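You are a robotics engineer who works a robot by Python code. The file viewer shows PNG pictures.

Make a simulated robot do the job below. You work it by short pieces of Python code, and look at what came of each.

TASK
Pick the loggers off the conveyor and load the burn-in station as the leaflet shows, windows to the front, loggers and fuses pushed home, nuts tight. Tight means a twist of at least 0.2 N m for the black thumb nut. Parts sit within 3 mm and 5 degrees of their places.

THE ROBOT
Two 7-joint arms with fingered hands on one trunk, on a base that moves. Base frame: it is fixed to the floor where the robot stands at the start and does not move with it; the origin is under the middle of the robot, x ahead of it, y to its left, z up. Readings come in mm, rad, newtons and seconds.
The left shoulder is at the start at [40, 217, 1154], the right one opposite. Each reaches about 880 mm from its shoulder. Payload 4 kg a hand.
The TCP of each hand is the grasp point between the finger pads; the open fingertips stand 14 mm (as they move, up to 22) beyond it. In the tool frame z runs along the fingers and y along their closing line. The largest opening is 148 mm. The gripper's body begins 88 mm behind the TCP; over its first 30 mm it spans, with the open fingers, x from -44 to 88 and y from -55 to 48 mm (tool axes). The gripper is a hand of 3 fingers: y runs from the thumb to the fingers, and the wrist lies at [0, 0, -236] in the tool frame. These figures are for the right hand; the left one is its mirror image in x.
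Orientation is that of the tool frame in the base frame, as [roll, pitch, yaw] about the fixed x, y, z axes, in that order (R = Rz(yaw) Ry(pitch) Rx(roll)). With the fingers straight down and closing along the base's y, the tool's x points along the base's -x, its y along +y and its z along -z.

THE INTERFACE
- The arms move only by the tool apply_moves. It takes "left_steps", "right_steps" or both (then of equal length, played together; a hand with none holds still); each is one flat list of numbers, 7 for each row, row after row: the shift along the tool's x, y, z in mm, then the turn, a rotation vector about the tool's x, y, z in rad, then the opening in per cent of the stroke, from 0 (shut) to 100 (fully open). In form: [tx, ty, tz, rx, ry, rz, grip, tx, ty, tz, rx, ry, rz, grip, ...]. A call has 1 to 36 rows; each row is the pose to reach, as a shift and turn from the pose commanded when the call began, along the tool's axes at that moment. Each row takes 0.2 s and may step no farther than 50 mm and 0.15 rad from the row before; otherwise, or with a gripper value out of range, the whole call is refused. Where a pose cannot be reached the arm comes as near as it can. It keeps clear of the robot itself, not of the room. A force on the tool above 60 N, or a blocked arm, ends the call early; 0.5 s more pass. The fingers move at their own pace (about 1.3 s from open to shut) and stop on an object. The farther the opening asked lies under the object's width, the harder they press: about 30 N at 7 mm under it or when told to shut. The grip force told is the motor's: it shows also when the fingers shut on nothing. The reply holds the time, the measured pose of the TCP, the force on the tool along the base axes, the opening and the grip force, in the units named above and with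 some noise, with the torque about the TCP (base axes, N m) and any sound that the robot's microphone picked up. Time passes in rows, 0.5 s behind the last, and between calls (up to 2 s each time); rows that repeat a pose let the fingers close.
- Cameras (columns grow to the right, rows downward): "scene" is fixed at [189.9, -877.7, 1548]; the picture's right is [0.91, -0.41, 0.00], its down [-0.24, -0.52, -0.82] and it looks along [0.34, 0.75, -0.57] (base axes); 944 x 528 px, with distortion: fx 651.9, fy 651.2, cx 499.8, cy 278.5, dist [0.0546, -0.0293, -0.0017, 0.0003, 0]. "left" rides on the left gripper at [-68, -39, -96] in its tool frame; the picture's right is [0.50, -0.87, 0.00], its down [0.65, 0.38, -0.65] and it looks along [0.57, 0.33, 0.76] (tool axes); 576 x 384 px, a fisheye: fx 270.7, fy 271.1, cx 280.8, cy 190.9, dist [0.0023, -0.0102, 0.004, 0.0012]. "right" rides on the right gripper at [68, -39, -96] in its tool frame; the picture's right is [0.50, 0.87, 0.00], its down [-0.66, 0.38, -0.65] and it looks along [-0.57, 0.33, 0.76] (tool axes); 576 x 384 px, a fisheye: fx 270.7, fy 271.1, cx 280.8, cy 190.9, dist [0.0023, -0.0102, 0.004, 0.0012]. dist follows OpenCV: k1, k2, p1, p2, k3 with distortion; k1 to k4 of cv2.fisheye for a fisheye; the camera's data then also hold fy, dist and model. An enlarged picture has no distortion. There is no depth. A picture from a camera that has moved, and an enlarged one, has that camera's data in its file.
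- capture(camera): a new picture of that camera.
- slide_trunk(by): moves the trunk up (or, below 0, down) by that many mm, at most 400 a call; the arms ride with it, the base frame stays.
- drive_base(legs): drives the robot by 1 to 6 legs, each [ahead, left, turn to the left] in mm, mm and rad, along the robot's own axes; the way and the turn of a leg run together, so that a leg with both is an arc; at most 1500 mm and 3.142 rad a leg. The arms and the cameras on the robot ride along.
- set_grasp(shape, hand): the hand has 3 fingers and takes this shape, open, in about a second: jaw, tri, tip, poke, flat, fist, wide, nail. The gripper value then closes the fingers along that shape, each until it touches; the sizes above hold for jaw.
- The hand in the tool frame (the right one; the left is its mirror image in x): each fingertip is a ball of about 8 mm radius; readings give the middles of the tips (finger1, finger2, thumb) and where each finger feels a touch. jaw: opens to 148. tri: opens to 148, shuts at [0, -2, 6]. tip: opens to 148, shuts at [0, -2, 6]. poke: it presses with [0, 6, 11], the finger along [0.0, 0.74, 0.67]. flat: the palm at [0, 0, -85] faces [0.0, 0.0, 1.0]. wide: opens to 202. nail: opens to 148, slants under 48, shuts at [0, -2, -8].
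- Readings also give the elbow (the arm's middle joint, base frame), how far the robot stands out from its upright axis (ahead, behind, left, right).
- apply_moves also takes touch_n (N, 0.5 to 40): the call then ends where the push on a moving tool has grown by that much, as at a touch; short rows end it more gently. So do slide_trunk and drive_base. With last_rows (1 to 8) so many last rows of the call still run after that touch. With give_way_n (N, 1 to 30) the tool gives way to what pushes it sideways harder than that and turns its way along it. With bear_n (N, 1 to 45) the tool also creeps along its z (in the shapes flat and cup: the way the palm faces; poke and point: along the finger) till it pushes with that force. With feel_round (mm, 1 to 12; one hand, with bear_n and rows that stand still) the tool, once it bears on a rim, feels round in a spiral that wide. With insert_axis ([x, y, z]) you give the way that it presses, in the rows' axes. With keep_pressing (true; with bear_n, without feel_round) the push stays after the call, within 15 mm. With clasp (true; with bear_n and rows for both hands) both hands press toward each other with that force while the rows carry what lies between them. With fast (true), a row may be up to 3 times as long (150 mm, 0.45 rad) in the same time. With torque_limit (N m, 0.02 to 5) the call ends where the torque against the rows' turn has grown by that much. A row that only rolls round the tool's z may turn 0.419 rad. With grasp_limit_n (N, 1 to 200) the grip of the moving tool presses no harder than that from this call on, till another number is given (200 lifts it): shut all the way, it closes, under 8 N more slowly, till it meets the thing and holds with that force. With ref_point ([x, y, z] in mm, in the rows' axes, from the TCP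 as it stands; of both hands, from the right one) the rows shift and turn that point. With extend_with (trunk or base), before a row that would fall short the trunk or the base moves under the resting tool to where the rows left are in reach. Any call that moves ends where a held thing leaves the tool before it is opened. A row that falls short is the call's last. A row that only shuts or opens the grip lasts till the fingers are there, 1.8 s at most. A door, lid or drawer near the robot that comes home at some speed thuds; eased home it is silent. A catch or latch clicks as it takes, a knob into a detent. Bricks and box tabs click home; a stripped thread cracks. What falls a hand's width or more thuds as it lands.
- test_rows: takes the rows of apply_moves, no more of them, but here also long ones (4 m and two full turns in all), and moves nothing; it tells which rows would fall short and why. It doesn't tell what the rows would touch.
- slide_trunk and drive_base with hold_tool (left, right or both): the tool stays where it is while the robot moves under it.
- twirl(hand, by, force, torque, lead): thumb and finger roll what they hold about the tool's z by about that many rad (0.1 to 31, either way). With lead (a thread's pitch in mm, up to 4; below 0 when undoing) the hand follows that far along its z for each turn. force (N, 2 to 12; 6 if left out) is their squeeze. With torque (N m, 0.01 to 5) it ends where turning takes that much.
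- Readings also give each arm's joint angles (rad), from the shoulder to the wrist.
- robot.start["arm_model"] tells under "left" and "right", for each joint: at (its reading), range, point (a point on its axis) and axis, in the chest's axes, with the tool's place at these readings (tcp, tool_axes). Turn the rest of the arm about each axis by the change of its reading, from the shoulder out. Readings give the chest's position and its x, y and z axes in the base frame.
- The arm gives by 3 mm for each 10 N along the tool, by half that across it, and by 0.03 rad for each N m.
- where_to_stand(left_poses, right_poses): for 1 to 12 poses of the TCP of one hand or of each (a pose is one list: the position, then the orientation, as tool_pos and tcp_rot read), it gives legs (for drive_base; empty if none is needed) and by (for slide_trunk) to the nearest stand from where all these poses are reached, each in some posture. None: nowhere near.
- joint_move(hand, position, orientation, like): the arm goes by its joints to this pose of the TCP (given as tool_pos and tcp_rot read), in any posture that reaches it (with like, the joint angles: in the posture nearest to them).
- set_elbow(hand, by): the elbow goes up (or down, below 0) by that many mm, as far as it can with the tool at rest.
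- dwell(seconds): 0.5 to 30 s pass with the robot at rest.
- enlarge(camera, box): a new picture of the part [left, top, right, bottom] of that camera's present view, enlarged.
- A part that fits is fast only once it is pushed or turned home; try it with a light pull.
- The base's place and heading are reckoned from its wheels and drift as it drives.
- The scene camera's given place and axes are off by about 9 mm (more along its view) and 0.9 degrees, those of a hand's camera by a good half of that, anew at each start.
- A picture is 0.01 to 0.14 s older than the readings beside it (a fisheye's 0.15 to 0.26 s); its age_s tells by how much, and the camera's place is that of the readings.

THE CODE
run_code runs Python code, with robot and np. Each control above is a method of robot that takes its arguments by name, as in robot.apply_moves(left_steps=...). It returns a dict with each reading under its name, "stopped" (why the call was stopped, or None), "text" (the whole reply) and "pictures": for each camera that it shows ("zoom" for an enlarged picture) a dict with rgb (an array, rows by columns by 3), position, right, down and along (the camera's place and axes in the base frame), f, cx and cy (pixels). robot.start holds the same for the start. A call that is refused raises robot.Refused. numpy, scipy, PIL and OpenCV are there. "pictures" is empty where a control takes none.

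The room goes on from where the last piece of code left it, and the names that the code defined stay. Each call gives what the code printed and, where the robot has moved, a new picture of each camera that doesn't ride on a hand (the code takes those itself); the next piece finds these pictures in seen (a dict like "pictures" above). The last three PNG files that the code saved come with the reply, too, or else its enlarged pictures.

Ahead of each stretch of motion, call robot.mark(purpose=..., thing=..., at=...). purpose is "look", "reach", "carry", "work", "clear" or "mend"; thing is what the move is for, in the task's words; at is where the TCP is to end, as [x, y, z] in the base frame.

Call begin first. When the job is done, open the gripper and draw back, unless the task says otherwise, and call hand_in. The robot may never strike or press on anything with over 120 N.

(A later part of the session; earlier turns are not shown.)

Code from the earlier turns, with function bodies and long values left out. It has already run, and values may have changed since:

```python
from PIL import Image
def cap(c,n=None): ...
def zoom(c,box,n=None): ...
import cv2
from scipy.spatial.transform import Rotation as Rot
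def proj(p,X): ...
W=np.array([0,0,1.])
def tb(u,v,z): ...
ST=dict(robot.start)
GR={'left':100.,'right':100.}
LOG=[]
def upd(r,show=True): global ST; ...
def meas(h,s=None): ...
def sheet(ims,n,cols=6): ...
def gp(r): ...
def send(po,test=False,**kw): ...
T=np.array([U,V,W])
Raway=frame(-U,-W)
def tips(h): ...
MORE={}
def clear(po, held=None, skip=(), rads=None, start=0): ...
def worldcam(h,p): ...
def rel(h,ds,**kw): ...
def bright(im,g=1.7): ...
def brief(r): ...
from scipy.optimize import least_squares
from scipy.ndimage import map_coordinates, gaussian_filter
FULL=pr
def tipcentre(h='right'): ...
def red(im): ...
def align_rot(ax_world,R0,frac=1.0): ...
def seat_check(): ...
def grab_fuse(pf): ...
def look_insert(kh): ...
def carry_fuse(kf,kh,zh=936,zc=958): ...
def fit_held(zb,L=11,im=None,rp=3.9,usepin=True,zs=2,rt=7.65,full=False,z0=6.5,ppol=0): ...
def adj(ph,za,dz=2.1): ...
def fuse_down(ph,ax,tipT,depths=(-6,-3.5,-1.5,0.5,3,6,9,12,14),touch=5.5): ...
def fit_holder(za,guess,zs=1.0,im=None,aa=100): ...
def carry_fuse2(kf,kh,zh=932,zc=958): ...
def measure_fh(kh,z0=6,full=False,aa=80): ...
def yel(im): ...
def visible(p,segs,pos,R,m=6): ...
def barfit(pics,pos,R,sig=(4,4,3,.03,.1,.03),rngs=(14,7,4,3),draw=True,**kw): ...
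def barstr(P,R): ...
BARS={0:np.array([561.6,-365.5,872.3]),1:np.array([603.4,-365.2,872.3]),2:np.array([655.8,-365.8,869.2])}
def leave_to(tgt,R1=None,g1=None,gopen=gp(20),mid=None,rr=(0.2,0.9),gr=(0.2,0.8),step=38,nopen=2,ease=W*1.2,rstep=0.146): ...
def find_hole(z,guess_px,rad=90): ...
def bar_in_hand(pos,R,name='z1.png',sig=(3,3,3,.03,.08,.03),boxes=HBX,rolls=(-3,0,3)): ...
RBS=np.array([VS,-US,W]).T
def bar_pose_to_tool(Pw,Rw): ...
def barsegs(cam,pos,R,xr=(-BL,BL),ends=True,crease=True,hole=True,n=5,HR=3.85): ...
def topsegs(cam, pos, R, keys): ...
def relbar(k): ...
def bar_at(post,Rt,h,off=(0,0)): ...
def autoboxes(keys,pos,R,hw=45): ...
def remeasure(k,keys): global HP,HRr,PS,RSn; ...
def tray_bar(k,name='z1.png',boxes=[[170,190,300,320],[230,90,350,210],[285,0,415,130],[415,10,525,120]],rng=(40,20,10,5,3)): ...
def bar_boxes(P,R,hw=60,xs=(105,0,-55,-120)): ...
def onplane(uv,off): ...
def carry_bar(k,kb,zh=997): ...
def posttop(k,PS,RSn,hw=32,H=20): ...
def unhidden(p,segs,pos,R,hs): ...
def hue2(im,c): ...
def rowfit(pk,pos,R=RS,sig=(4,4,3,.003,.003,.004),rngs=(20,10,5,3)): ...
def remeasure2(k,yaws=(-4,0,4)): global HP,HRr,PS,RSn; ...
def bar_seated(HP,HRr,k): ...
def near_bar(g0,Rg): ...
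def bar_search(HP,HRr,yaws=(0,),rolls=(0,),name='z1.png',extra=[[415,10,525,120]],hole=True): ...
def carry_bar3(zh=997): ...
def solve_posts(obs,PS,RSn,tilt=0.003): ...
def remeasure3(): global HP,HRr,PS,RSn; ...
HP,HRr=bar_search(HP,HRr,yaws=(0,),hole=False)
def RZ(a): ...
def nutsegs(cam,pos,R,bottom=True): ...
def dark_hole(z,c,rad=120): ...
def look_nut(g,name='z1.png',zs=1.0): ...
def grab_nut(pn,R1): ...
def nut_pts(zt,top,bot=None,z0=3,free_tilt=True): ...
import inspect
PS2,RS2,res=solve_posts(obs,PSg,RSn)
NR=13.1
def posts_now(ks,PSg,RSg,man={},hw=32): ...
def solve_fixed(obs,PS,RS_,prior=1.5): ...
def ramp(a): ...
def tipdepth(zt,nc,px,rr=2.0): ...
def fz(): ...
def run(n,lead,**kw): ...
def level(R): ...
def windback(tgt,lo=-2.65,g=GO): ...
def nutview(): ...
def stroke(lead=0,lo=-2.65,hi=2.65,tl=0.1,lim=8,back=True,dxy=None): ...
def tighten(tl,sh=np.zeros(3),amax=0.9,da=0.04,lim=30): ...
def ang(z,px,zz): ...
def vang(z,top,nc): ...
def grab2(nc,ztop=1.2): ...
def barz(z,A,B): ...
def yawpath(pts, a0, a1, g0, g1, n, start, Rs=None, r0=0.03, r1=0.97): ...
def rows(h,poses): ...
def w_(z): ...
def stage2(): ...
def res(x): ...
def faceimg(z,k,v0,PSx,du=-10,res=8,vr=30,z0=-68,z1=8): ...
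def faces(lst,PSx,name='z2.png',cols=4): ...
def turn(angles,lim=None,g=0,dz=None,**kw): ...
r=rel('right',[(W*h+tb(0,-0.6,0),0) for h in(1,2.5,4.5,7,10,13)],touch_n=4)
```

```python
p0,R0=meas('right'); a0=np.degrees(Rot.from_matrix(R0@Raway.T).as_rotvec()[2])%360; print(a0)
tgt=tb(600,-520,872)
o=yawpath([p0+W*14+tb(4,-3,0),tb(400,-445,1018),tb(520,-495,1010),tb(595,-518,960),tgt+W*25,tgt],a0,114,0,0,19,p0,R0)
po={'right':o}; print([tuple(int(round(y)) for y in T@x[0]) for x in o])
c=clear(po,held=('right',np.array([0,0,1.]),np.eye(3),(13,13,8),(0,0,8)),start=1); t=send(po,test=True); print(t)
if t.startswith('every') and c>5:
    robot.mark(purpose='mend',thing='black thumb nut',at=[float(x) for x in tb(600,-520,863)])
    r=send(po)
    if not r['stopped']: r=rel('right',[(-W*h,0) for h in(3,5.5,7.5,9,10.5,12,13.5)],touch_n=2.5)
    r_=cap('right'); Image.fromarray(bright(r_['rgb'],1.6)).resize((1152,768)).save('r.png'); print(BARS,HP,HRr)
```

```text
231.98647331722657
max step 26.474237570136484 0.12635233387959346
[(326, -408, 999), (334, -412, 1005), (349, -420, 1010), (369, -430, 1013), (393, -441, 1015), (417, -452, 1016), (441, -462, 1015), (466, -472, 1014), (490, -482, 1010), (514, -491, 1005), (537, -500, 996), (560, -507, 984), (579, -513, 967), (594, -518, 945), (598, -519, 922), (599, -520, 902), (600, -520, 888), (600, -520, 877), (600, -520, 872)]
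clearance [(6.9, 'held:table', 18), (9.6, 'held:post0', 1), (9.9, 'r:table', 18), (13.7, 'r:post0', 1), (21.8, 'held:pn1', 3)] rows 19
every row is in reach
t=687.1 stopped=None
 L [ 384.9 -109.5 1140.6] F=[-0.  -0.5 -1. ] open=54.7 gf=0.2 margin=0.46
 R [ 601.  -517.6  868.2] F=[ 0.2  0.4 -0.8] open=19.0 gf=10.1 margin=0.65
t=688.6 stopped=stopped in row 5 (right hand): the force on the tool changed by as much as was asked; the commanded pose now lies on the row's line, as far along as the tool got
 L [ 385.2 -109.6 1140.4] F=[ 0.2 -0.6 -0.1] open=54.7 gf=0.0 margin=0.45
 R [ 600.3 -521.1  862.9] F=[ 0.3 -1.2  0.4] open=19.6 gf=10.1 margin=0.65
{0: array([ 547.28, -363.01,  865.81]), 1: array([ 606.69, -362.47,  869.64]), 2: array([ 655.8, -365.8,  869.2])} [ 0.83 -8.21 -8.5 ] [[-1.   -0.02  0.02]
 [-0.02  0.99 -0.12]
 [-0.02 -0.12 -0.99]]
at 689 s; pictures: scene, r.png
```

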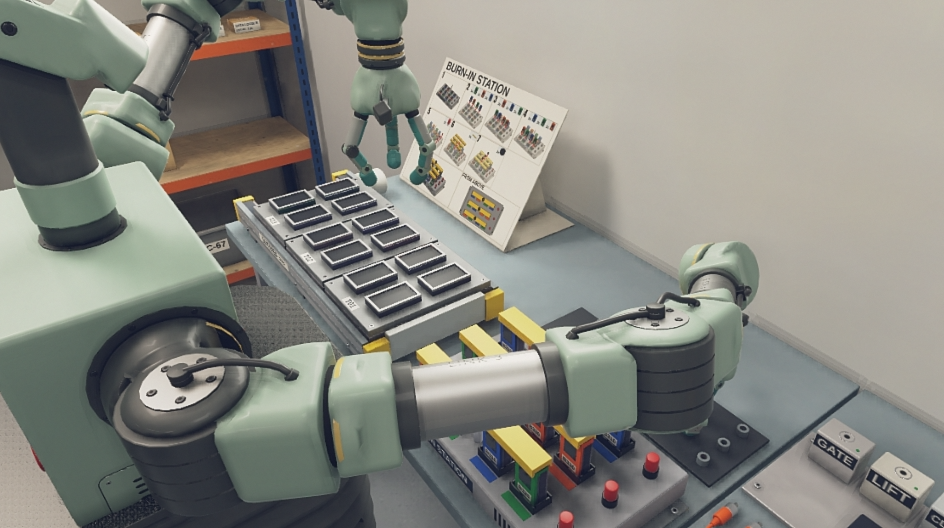

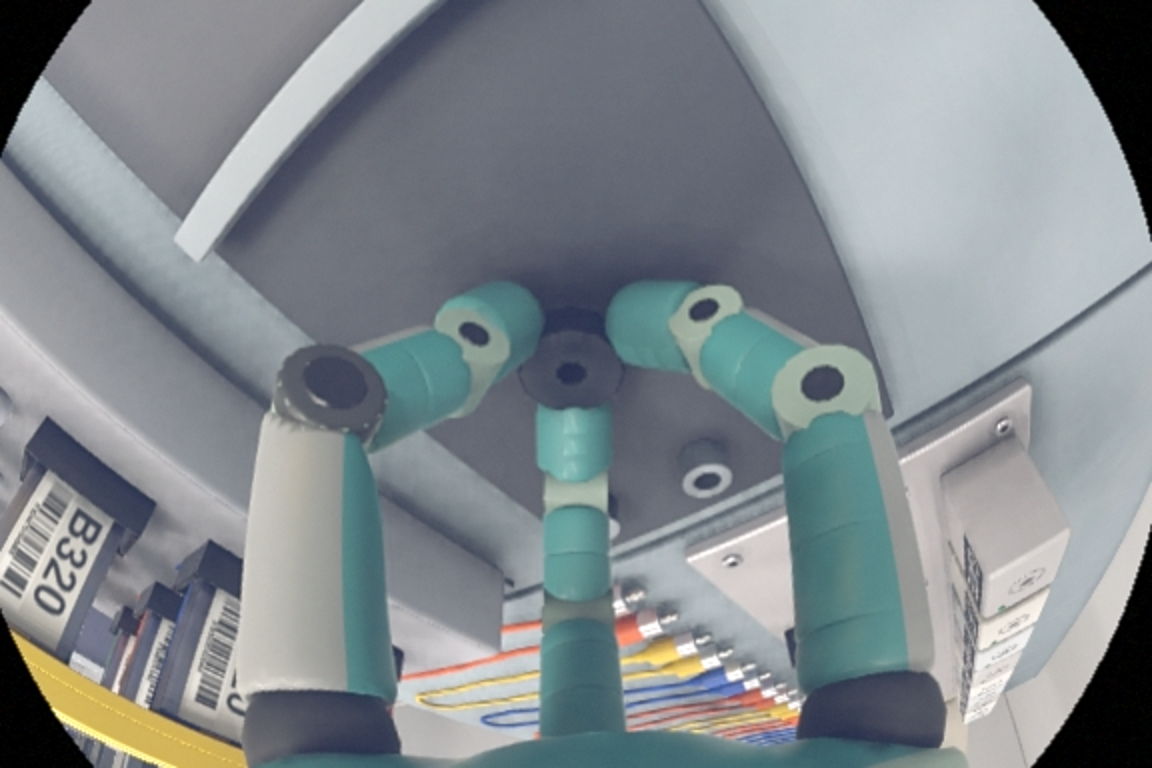

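```python
p0,R0=meas('right'); NUTX=p0.copy(); MORE['nut1']=(tb(600.3,-521,854.5),(11.5,11.5,8)); a0=np.degrees(Rot.from_matrix(R0@Raway.T).as_rotvec()[2])%360
tgt=tb(323.3-6.7,-406,992); s=p0+W*1.0
o=yawpath([p0+W*25,p0+W*80,tb(545,-505,1005),tb(420,-450,1022),tb(330,-412,1016),tgt],a0,0,gp(23),gp(36),20,s,R0)
po={'right':[(s,R0,gp(23))]+o+[o[-1]]}; print([tuple(int(round(y)) for y in T@x[0]) for x in o])
c=clear(po,start=3); t=send(po,test=True); print(t)
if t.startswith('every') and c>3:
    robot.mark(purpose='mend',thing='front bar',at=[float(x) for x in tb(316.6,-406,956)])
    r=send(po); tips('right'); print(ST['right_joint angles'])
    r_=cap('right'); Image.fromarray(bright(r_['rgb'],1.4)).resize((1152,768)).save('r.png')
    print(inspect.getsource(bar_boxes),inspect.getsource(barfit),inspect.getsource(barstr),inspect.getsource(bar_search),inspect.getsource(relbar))
```

```text
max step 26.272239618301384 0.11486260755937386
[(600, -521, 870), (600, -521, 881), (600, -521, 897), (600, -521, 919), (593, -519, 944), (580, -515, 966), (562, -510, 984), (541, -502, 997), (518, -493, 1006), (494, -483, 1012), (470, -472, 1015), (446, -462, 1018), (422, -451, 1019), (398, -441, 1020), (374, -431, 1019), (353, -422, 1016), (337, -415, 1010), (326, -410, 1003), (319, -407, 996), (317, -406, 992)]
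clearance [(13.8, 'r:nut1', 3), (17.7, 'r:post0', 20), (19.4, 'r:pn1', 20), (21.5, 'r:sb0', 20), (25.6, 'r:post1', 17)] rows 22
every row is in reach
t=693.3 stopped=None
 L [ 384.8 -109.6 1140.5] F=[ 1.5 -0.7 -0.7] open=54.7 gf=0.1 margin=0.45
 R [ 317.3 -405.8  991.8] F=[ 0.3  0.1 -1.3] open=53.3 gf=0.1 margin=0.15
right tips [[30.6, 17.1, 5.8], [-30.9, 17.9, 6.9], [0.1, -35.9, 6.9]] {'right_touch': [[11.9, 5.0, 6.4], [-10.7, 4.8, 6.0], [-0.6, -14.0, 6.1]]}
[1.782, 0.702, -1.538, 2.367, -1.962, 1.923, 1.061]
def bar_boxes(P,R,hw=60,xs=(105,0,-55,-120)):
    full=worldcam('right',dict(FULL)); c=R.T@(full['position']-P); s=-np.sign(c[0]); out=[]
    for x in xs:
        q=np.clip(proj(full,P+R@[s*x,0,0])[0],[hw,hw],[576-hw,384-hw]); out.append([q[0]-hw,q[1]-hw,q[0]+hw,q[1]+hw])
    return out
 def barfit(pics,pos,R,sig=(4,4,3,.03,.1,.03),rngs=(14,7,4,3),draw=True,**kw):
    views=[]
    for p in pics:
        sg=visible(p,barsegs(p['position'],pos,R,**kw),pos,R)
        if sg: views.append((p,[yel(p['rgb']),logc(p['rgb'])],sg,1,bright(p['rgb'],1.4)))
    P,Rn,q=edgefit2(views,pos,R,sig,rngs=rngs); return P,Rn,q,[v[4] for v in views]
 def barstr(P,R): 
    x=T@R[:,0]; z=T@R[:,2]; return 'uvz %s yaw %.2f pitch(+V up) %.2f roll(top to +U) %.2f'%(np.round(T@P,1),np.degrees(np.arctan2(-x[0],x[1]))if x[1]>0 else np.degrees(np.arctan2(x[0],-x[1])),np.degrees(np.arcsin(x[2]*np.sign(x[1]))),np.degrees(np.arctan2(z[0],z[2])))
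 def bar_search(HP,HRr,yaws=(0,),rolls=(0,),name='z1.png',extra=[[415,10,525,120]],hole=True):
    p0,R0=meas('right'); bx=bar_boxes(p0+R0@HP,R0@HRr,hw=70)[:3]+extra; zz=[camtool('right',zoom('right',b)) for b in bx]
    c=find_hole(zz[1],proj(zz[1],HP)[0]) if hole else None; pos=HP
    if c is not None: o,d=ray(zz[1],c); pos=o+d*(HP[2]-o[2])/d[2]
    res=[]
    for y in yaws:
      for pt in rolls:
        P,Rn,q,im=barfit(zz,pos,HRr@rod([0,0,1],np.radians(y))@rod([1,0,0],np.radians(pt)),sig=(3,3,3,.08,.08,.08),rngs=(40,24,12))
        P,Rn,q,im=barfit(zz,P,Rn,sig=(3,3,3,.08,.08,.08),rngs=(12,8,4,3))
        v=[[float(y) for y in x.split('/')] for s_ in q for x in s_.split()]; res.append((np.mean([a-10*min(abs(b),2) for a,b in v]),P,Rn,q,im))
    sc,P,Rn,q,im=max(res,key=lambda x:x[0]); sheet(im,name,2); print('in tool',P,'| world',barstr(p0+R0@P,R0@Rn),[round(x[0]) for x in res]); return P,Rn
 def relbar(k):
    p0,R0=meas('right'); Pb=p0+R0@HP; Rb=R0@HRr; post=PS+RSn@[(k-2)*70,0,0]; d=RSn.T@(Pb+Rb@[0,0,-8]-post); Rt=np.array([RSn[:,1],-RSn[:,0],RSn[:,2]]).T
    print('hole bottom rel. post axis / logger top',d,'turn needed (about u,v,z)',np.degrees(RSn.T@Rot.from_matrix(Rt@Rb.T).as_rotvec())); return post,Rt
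at 693 s; pictures: scene, r.png
```

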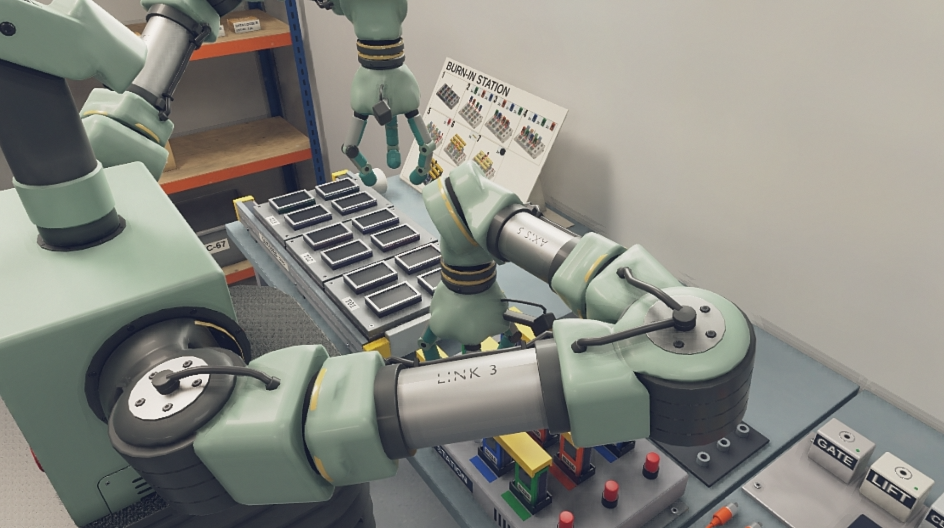

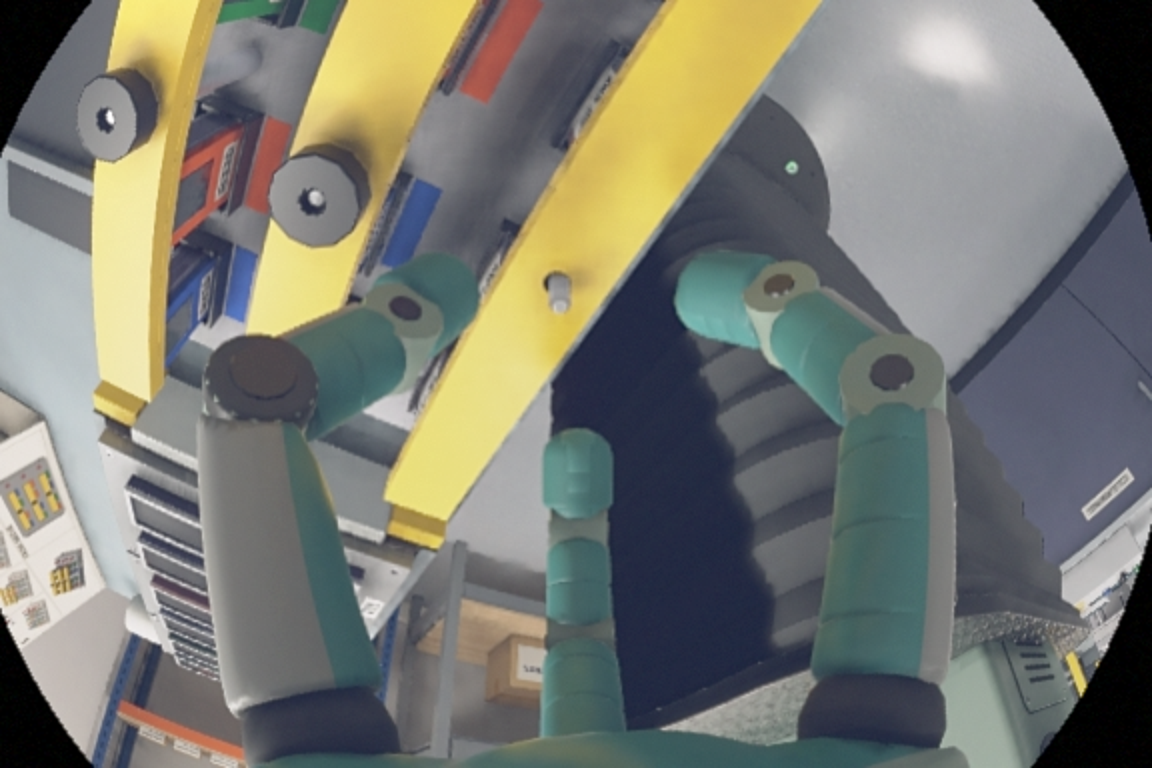

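```python
Pb,Rb=near_bar(tb(323,-405,958),RBS); p,R=meas('right'); print('in tool',R.T@(Pb-p))
def nutring(k,PSg,hw=40):
    X=PSg+RS2@[(k-2)*70,0,23.2]; c=proj(worldcam('right',dict(FULL)),X)[0]; c=np.clip(c,[hw,hw],[576-hw,384-hw]); z=worldcam('right',zoom('right',[c[0]-hw,c[1]-hw,c[0]+hw,c[1]+hw]))
    g=[gaussian_filter(np.log(z['rgb'][...,i].astype(np.float32)+8),1.0) for i in range(3)]; c=proj(z,X)[0]; best=None
    xs=np.arange(-60,60.1,2); G=np.stack(np.meshgrid(xs,xs),-1).reshape(-1,2)+c
    def score(G,ph):
        A=np.radians(ph+30*np.arange(13)); Vx=np.c_[np.cos(A),np.sin(A),0*A]; P=np.concatenate([Vx[:-1]+(Vx[1:]-Vx[:-1])*f for f in(.2,.5,.8)])
        a=proj(z,X-W*.4+P*(NR-0.9))-c; b=proj(z,X-W*.4+P*(NR+0.45))-c
        sm=lambda Q,im:map_coordinates(im,[(G[:,None,1]+Q[None,:,1]),(G[:,None,0]+Q[None,:,0])],order=1,mode='nearest')
        return np.sqrt(np.minimum(np.sqrt(sum((sm(a,i)-sm(b,i))**2 for i in g)),0.5)).mean(1),a,b
    for ph in range(0,30,5):
        sc,a,b=score(G,ph); i=np.argmax(sc)
        if best is None or sc[i]>best[0]: best=(sc[i],G[i],ph)
    xs=np.arange(-8,8.1,.5); G=np.stack(np.meshgrid(xs,xs),-1).reshape(-1,2)+best[1]; sc,a,b=score(G,best[2]); w=np.maximum(sc-(sc.max()-0.02),0); bb=(G*w[:,None]).sum(0)/w.sum()
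    im=bright(z['rgb'],1.7).copy()
    for x,y in np.r_[a,b,[[0,0]]]+bb: cv2.circle(im,(int(round(x)),int(round(y))),1,(255,0,255),-1)
    return (z,bb),im
PSg=Pb-W*8+RS2@[140,0,0]; X0,im0,o0=posttop(0,PSg,RS2); o1,im1=nutring(1,PSg); o2,im2=nutring(2,PSg); sheet([im0,im1,im2],'z2.png',3)
def solve3(obs,PSg,off={}):
    def res(x):
        R=Rot.from_rotvec(x[3:]).as_matrix()@RS2; o=[x[3:]/[0.003,0.003,0.004]]
        for k,(z,b) in obs: o.append(proj(z,PSg+x[:3]+R@[(k-2)*70,0,20 if k==0 else 23.2])[0]-b-off.get(k,0))
        return np.concatenate(o)
    s=least_squares(res,np.zeros(6),x_scale=[1,1,1,.01,.01,.01]); return PSg+s.x[:3],Rot.from_rotvec(s.x[3:]).as_matrix()@RS2,s.fun
PSa,RSa,f=solve3([(0,o0),(1,o1),(2,o2)],PSg); print('3 pts: front tip',T@(PSa+RSa@[-140,0,20]),np.round(f,1))
PSb,RSb,f=solve3([(1,o1),(2,o2)],PSg); print('2 nuts: front tip',T@(PSb+RSb@[-140,0,20]),np.round(f,1))
```

```text
uvz [ 324.  -406.1  957.4] yaw 0.20 pitch(+V up) 0.07 roll(top to +U) 0.33 ['100/0.0 100/-0.0 100/-0.3 95/0.4 100/0.3 95/0.2 33/0.0 0/9.0', '100/-0.2 100/-0.4 100/-0.4 100/-0.4 79/-0.1 100/-0.4 33/1.3 83/0.2 50/0.7 83/-0.3 50/-1.8 100/1.6 100/1.2 100/0.7 100/0.2 100/0.4 100/1.1 83/1.1', '100/0.1 100/0.2 100/0.1 100/-0.7 100/-0.2 100/0.2', '100/0.5 100/0.9 96/0.4 100/0.5 100/0.1 100/-0.1']
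in tool [ 0.   -6.71 34.4 ]
post 0 tip rel. model [-1.56 -0.42  0.  ] score 4.0
3 pts: front tip [ 322.8  -407.07  970.52] [-0.3  1.   1.1 -0.5  0.2  1.3 -0.5 -1.7  0.9]
2 nuts: front tip [ 323.16 -405.93  969.32] [-0.1  0.2 -0.6  0.1 -0.2 -0.3  0.6]
at 693 s; pictures: z1.png, z2.png
```

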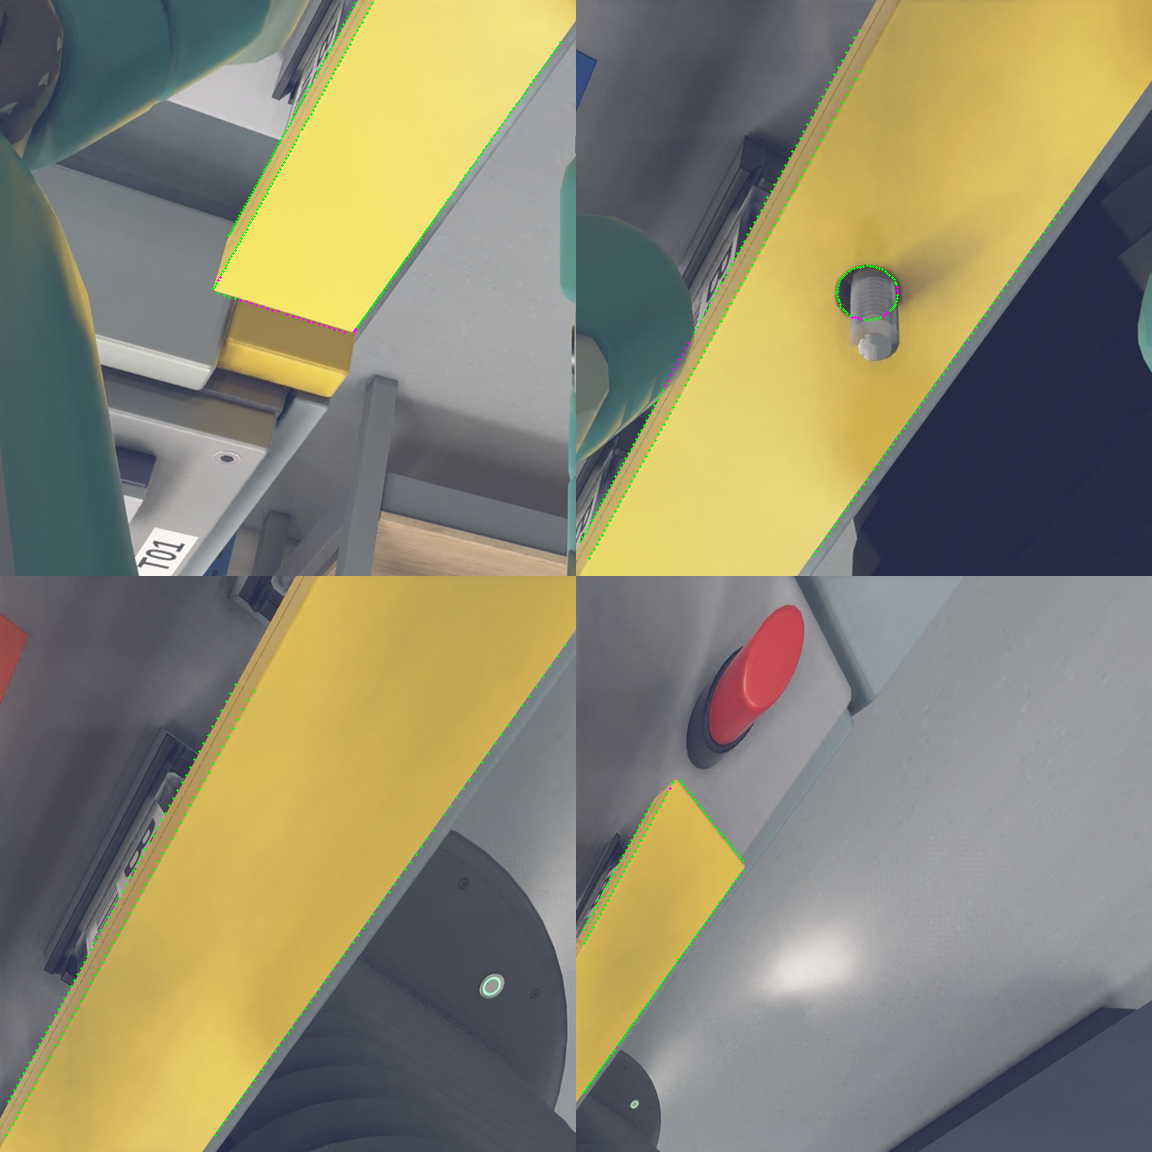

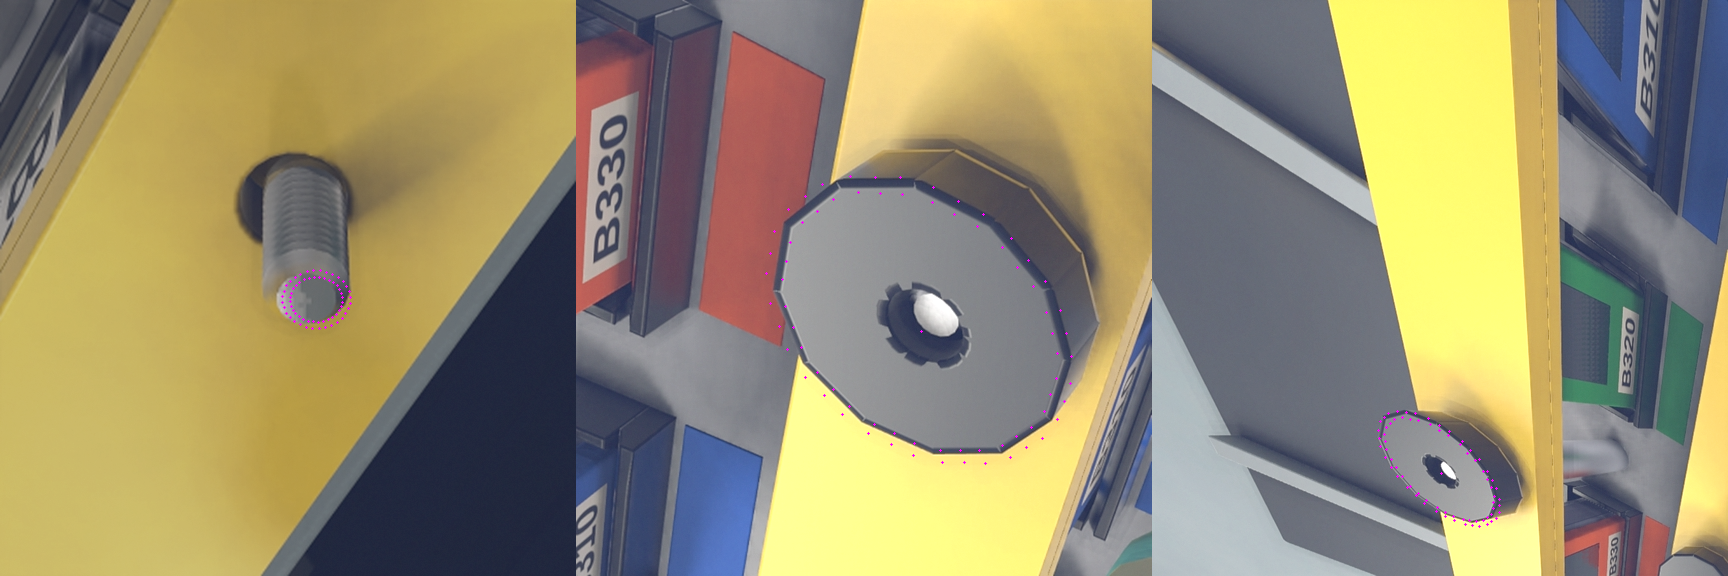

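```python
o0=(o0[0],np.array([308.5,298.5])); o1=(o1[0],np.array([360.,314])); o2=(o2[0],np.array([296.,470]))
PSa,RSa,f=solve_posts([(0,o0),(1,o1),(2,o2)],PSg,RS2); print('front tip',T@(PSa+RSa@[-140,0,20]),np.round(f,1),'bar hole rel. tip',RSa.T@(Pb-(PSa+RSa@[-140,0,20])),'bar yaw',np.degrees(Rot.from_matrix(Rb@np.array([RSa[:,1],-RSa[:,0],RSa[:,2]])).as_rotvec()))
g=gp(36); po={'right':[(p-W*36*b,R,g) for b in(.15,.45,.75,.93,1,1)]+[(p-W*36,R,0)]}
r=send(po,grasp_limit_n=20); tips('right')
p1,R1=meas('right'); cap('right'); HP,HRr=bar_search(R1.T@(Pb-p1),R1.T@Rb,hole=False)
```

```text
front tip [ 323.   -406.54  969.8 ] [ 0.1 -0.2 -1.1  0.3 -0.2 -0.6  0.3  0.7 -0.1] bar hole rel. tip [  0.96   0.48 -12.4 ] bar yaw [-0.01  0.38  0.03]
t=695.8 stopped=None
 L [ 384.7 -109.3 1140.6] F=[ 0.1 -0.1  0.7] open=54.7 gf=0.0 margin=0.45
 R [ 314.6 -404.7  956.9] F=[-0.7  0.1  0.3] open=36.1 gf=0.1 margin=0.12
  >> left_mean force: [0.06, 0.0, -0.1]
  >> right_mean force: [0.19, -0.1, 0.24]
right tips [[21.5, 13.5, 6.2], [-18.1, 12.1, 6.8], [-0.4, -30.8, 6.0]] {'right_touch': [None, [-17.8, 5.4, 6.7], [0.2, -24.2, 5.6]]}
in tool [ 2.32 -9.   -2.79] | world uvz [ 323.6 -407.   959.7] yaw 0.00 pitch(+V up) 0.88 roll(top to +U) 0.40 [80]
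at 696 s; pictures: scene, z1.png
```

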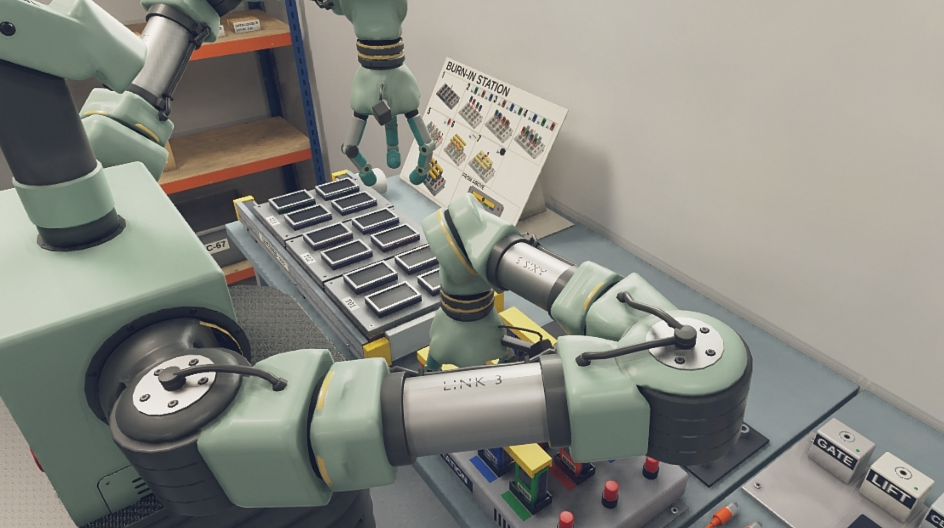

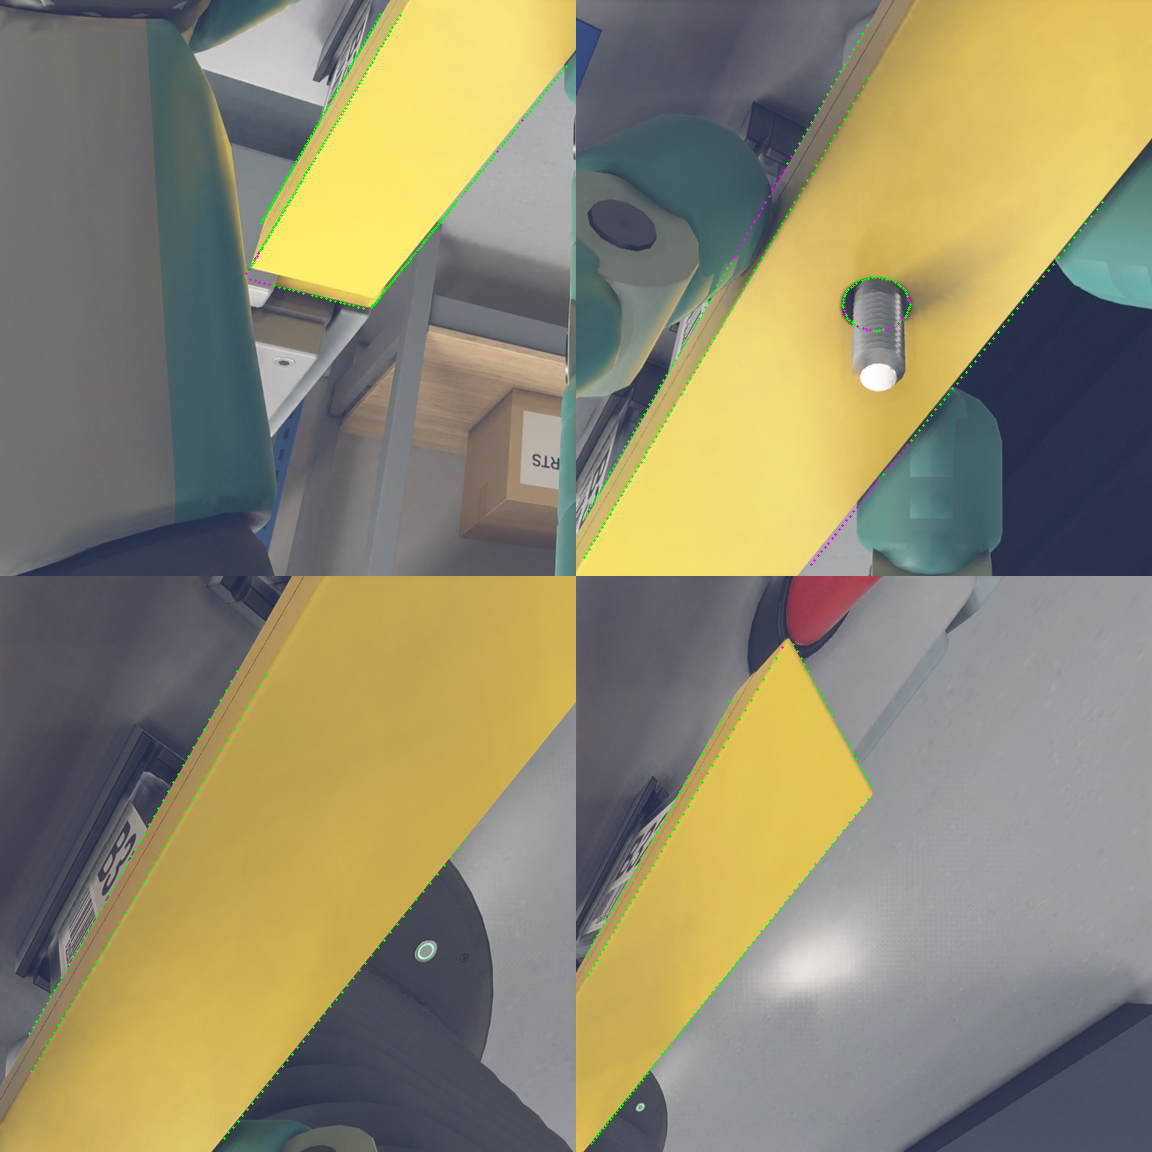

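```python
r=rel('right',[(np.zeros(3),0)]*2,grasp_limit_n=20); tips('right')
```

```text
t=696.9 stopped=None
 L [ 384.5 -109.1 1140.6] F=[-0.6 -0.3 -0.3] open=54.7 gf=0.0 margin=0.45
 R [ 313.4 -402.6  956.2] F=[-2.7  1.4  1.1] open=30.8 gf=2.6 margin=0.12
  >> left_mean force: [0.01, 0.02, 0.01]
  >> right_mean force: [-1.85, 0.54, 0.46]
right tips [[21.5, 13.5, 6.2], [-11.7, 10.8, 9.5], [0.8, -30.5, 7.3]] {'right_touch': [None, [-11.6, 4.4, 9.3], [-0.3, -24.6, 6.9]]}
at 697 s; pictures: scene
```

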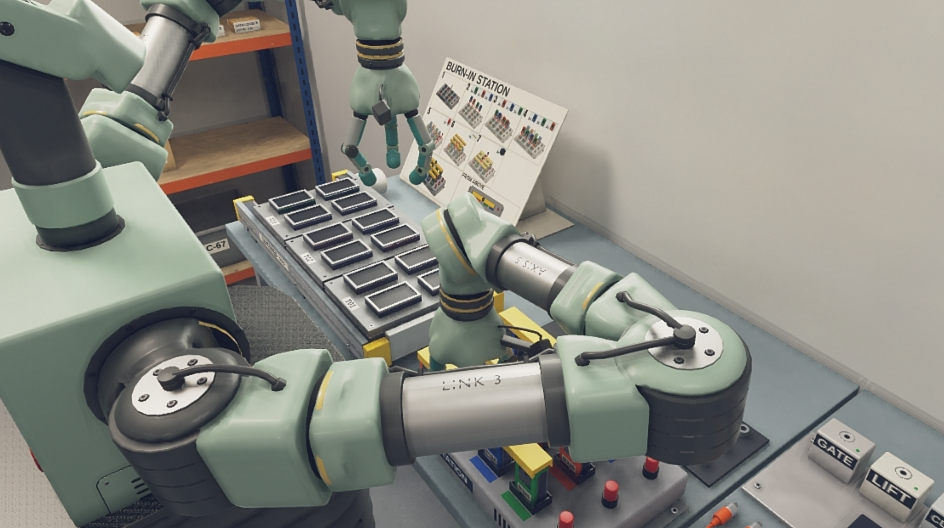

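```python
for l in LOG:
    if l['time_s'] in(386.2,389.5,392.8,406.5,407.0,410.7,423.8,426.8,430.2): print(l['time_s'],l['right_fingertips'],l.get('right_touch'),l['right_gripper_force'],l['right_opening'])
r_=cap('right'); Image.fromarray(bright(r_['rgb'],1.4)).resize((1152,768)).save('r.png')
```

```text
386.2 [[6.4, 9.6, -0.7], [-7.2, 10.0, -0.5], [-0.1, -28.7, 4.9]] [[7.7, 5.1, 1.6], [-7.2, 4.9, 1.5], [0.0, -24.2, 4.1]] 22.2 36.6
389.5 [[5.7, 10.7, -1.0], [-7.3, 10.9, -0.1], [-0.5, -28.1, 5.7]] [[5.1, 6.6, 1.9], [-5.9, 6.9, 0.9], [0.2, -22.9, 3.9]] 22.6 36.1
392.8 [[5.7, 10.7, -1.0], [-7.3, 10.9, -0.1], [-0.5, -28.1, 5.7]] [[4.9, 6.9, 0.7], [-6.2, 7.4, 1.2], [0.0, -23.7, 3.8]] 22.1 36.1
406.5 [[23.7, 15.5, 7.4], [-12.0, 0.6, -0.5], [-0.1, -14.8, 2.2]] [[21.4, 12.5, 5.4], [-7.8, 2.6, -0.5], [4.0, -11.3, 3.8]] 16.9 31.5
407.0 [[25.0, 14.4, 7.1], [-11.5, 0.0, 0.2], [0.1, -15.7, 1.4]] [[22.1, 11.9, 5.6], [-7.4, 3.0, 0.4], [4.2, -12.9, 2.9]] 15.3 31.5
410.7 [[25.7, 13.8, 7.3], [-10.1, -0.8, -1.5], [0.1, -15.7, 1.4]] [[22.4, 10.5, 6.6], [-6.1, 1.0, -1.3], [3.6, -12.6, 3.4]] 16.4 31.7
423.8 [[6.6, 10.6, -0.6], [-6.8, 9.4, 0.2], [-0.9, -28.1, 6.5]] [[4.5, 6.6, 0.7], [-4.7, 6.2, -0.1], [0.1, -22.5, 5.0]] 22.6 34.4
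426.8 [[5.1, 9.0, -1.2], [-5.9, 10.6, 0.0], [-0.9, -28.1, 6.5]] [[4.4, 6.8, 0.0], [-5.6, 6.6, 0.4], [0.9, -23.5, 5.3]] 22.3 34.3
430.2 [[5.1, 9.9, 0.2], [-5.9, 10.6, 0.0], [-0.9, -28.1, 6.5]] [[3.3, 6.1, 0.6], [-4.4, 6.4, 0.5], [-0.8, -23.3, 5.3]] 22.1 33.3
at 697 s; pictures: r.png
```

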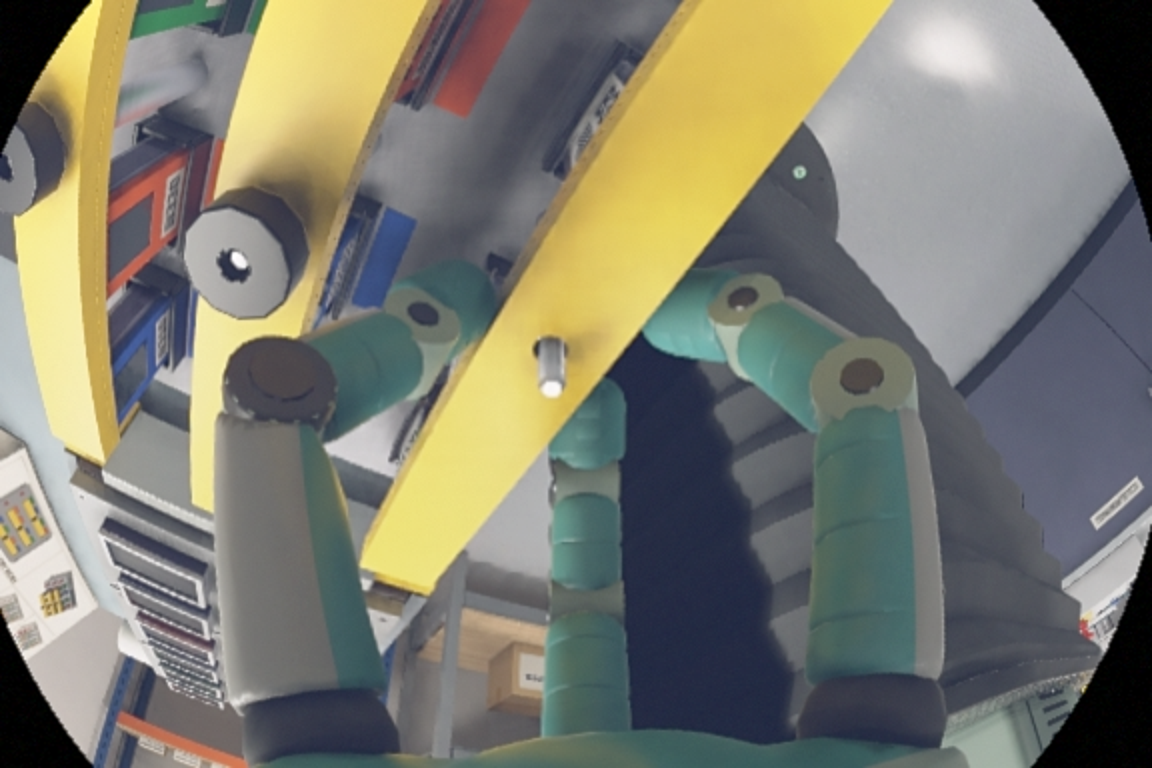

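```python
p1,R1=meas('right'); g=gp(36); Rz=level(R1)
po={'right':[(p1,R1,g)]+[(p1+W*h+tb(1.0,-1.0,0)*min(1,h/15),R1,g) for h in(5,18,34,46,50)]}
r=send(po); tips('right')
if not r['stopped'] and ST['right_opening']>48:
    r=upd(robot.set_grasp(shape='jaw',hand='right'),False); GR['right']=100; brief(r)
    cap('right'); Pb,Rb=near_bar(tb(324,-406.1,957.4),RBS); p,R=meas('right'); print('in tool',R.T@(Pb-p))
```

```text
t=699.1 stopped=None
 L [ 384.8 -109.5 1140.6] F=[-0.9  0.6 -0.3] open=54.7 gf=0.1 margin=0.45
 R [ 316.9 -407.9 1004.3] F=[-0.1 -0.5 -0.1] open=56.4 gf=0.1 margin=0.16
right tips [[30.7, 17.5, 4.8], [-31.4, 18.2, 5.5], [-0.3, -36.1, 6.0]] {'right_touch': [None, [-11.6, 4.4, 9.3], [-0.3, -24.6, 6.9]]}
t=700.0 stopped=None
 L [ 384.8 -109.5 1140.6] F=[ 0.2  0.4 -0.3] open=54.7 gf=0.2 margin=0.45
 R [ 317.1 -408.  1004.3] F=[-0.9 -0.   0.2] open=146.9 gf=0.0 margin=0.16
uvz [ 324.2 -405.9  958.2] yaw 0.61 pitch(+V up) 0.05 roll(top to +U) 0.20 ['100/-0.3 100/0.3 100/0.1 93/0.2 100/0.3 91/0.4 33/-0.4 0/9.0', '100/0.2 100/0.2 100/-0.3 100/-0.5 100/0.3 100/-0.3 100/-0.5 0/3.0 33/1.3 50/0.8 83/-0.4 66/-1.7 100/1.4 100/0.7 100/0.5 100/0.1 100/0.1 100/0.8 83/0.8', '100/-0.0 100/0.1 100/0.3 100/0.3 100/0.0 100/0.0 100/-0.1', '100/0.4 100/0.9 96/0.5 100/-0.1 100/-0.1']
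in tool [-2.43 -7.16 46.09]
at 700 s; pictures: scene, z1.png
```

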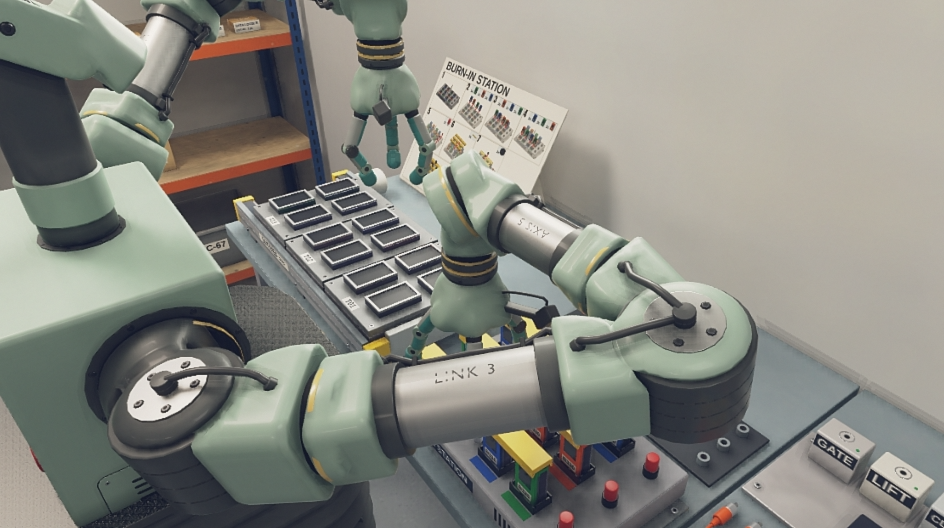

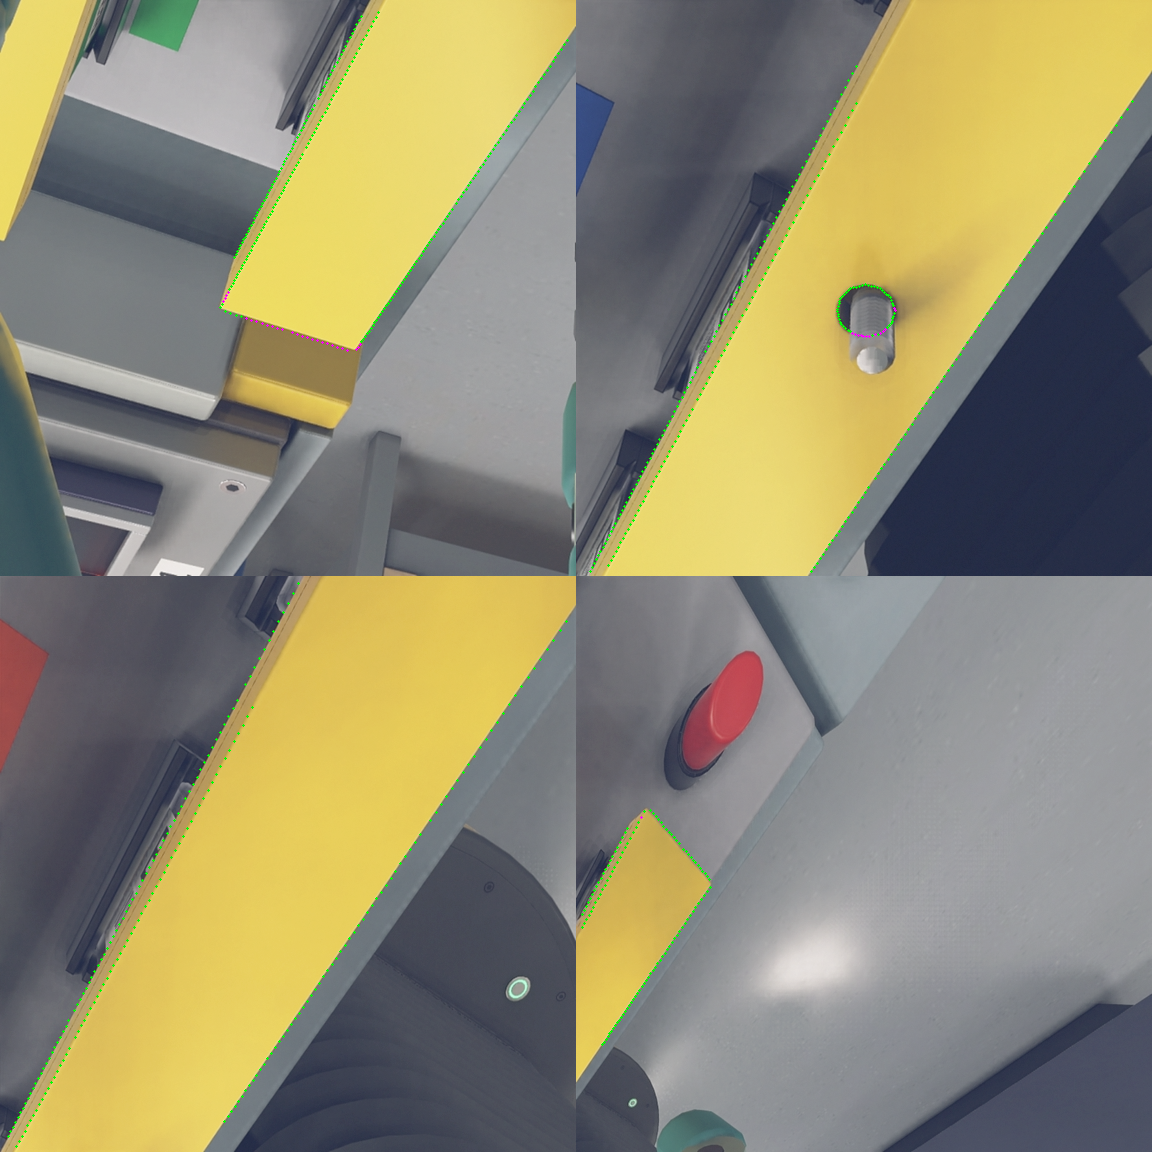

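```python
g=gp(36); tgt=Pb-R@np.array([0,-7.5,-3.0]); d=tgt-p; lat=d-W*(d@W); dz=d@W
po={'right':[(p+lat*a+W*dz*b,R,g) for a,b in((.2,0),(.5,0),(.8,.02),(1,.06),(1,.15),(1,.35),(1,.6),(1,.82),(1,.95),(1,1),(1,1))]+[(tgt,R,0)]*3}
r=send(po,grasp_limit_n=9); tips('right')
p1,R1=meas('right'); cap('right'); HP,HRr=bar_search(R1.T@(Pb-p1),R1.T@Rb,hole=False,rolls=(0,-4,4))
```

```text
t=706.0 stopped=None
 L [ 384.7 -109.3 1140.6] F=[-0.4  0.1 -0.1] open=54.7 gf=0.0 margin=0.45
 R [ 317.  -403.   956.6] F=[-2.1  1.8  0.4] open=36.7 gf=9.2 margin=0.13
  >> left_mean force: [0.0, 0.12, 0.14]
  >> right_mean force: [-0.75, 0.29, 0.38]
right tips [[17.9, 12.6, 4.5], [-14.9, 12.7, 5.3], [-0.1, -28.2, 4.5]] {'right_touch': [[17.0, 7.4, 4.5], [-14.6, 8.0, 4.7], [-0.1, -22.0, 4.9]]}
in tool [ 4.16 -7.3  -2.49] | world uvz [ 324.3 -407.1  959.1] yaw -0.67 pitch(+V up) 1.12 roll(top to +U) 0.49 [78, 78, 78]
at 706 s; pictures: scene, z1.png
```

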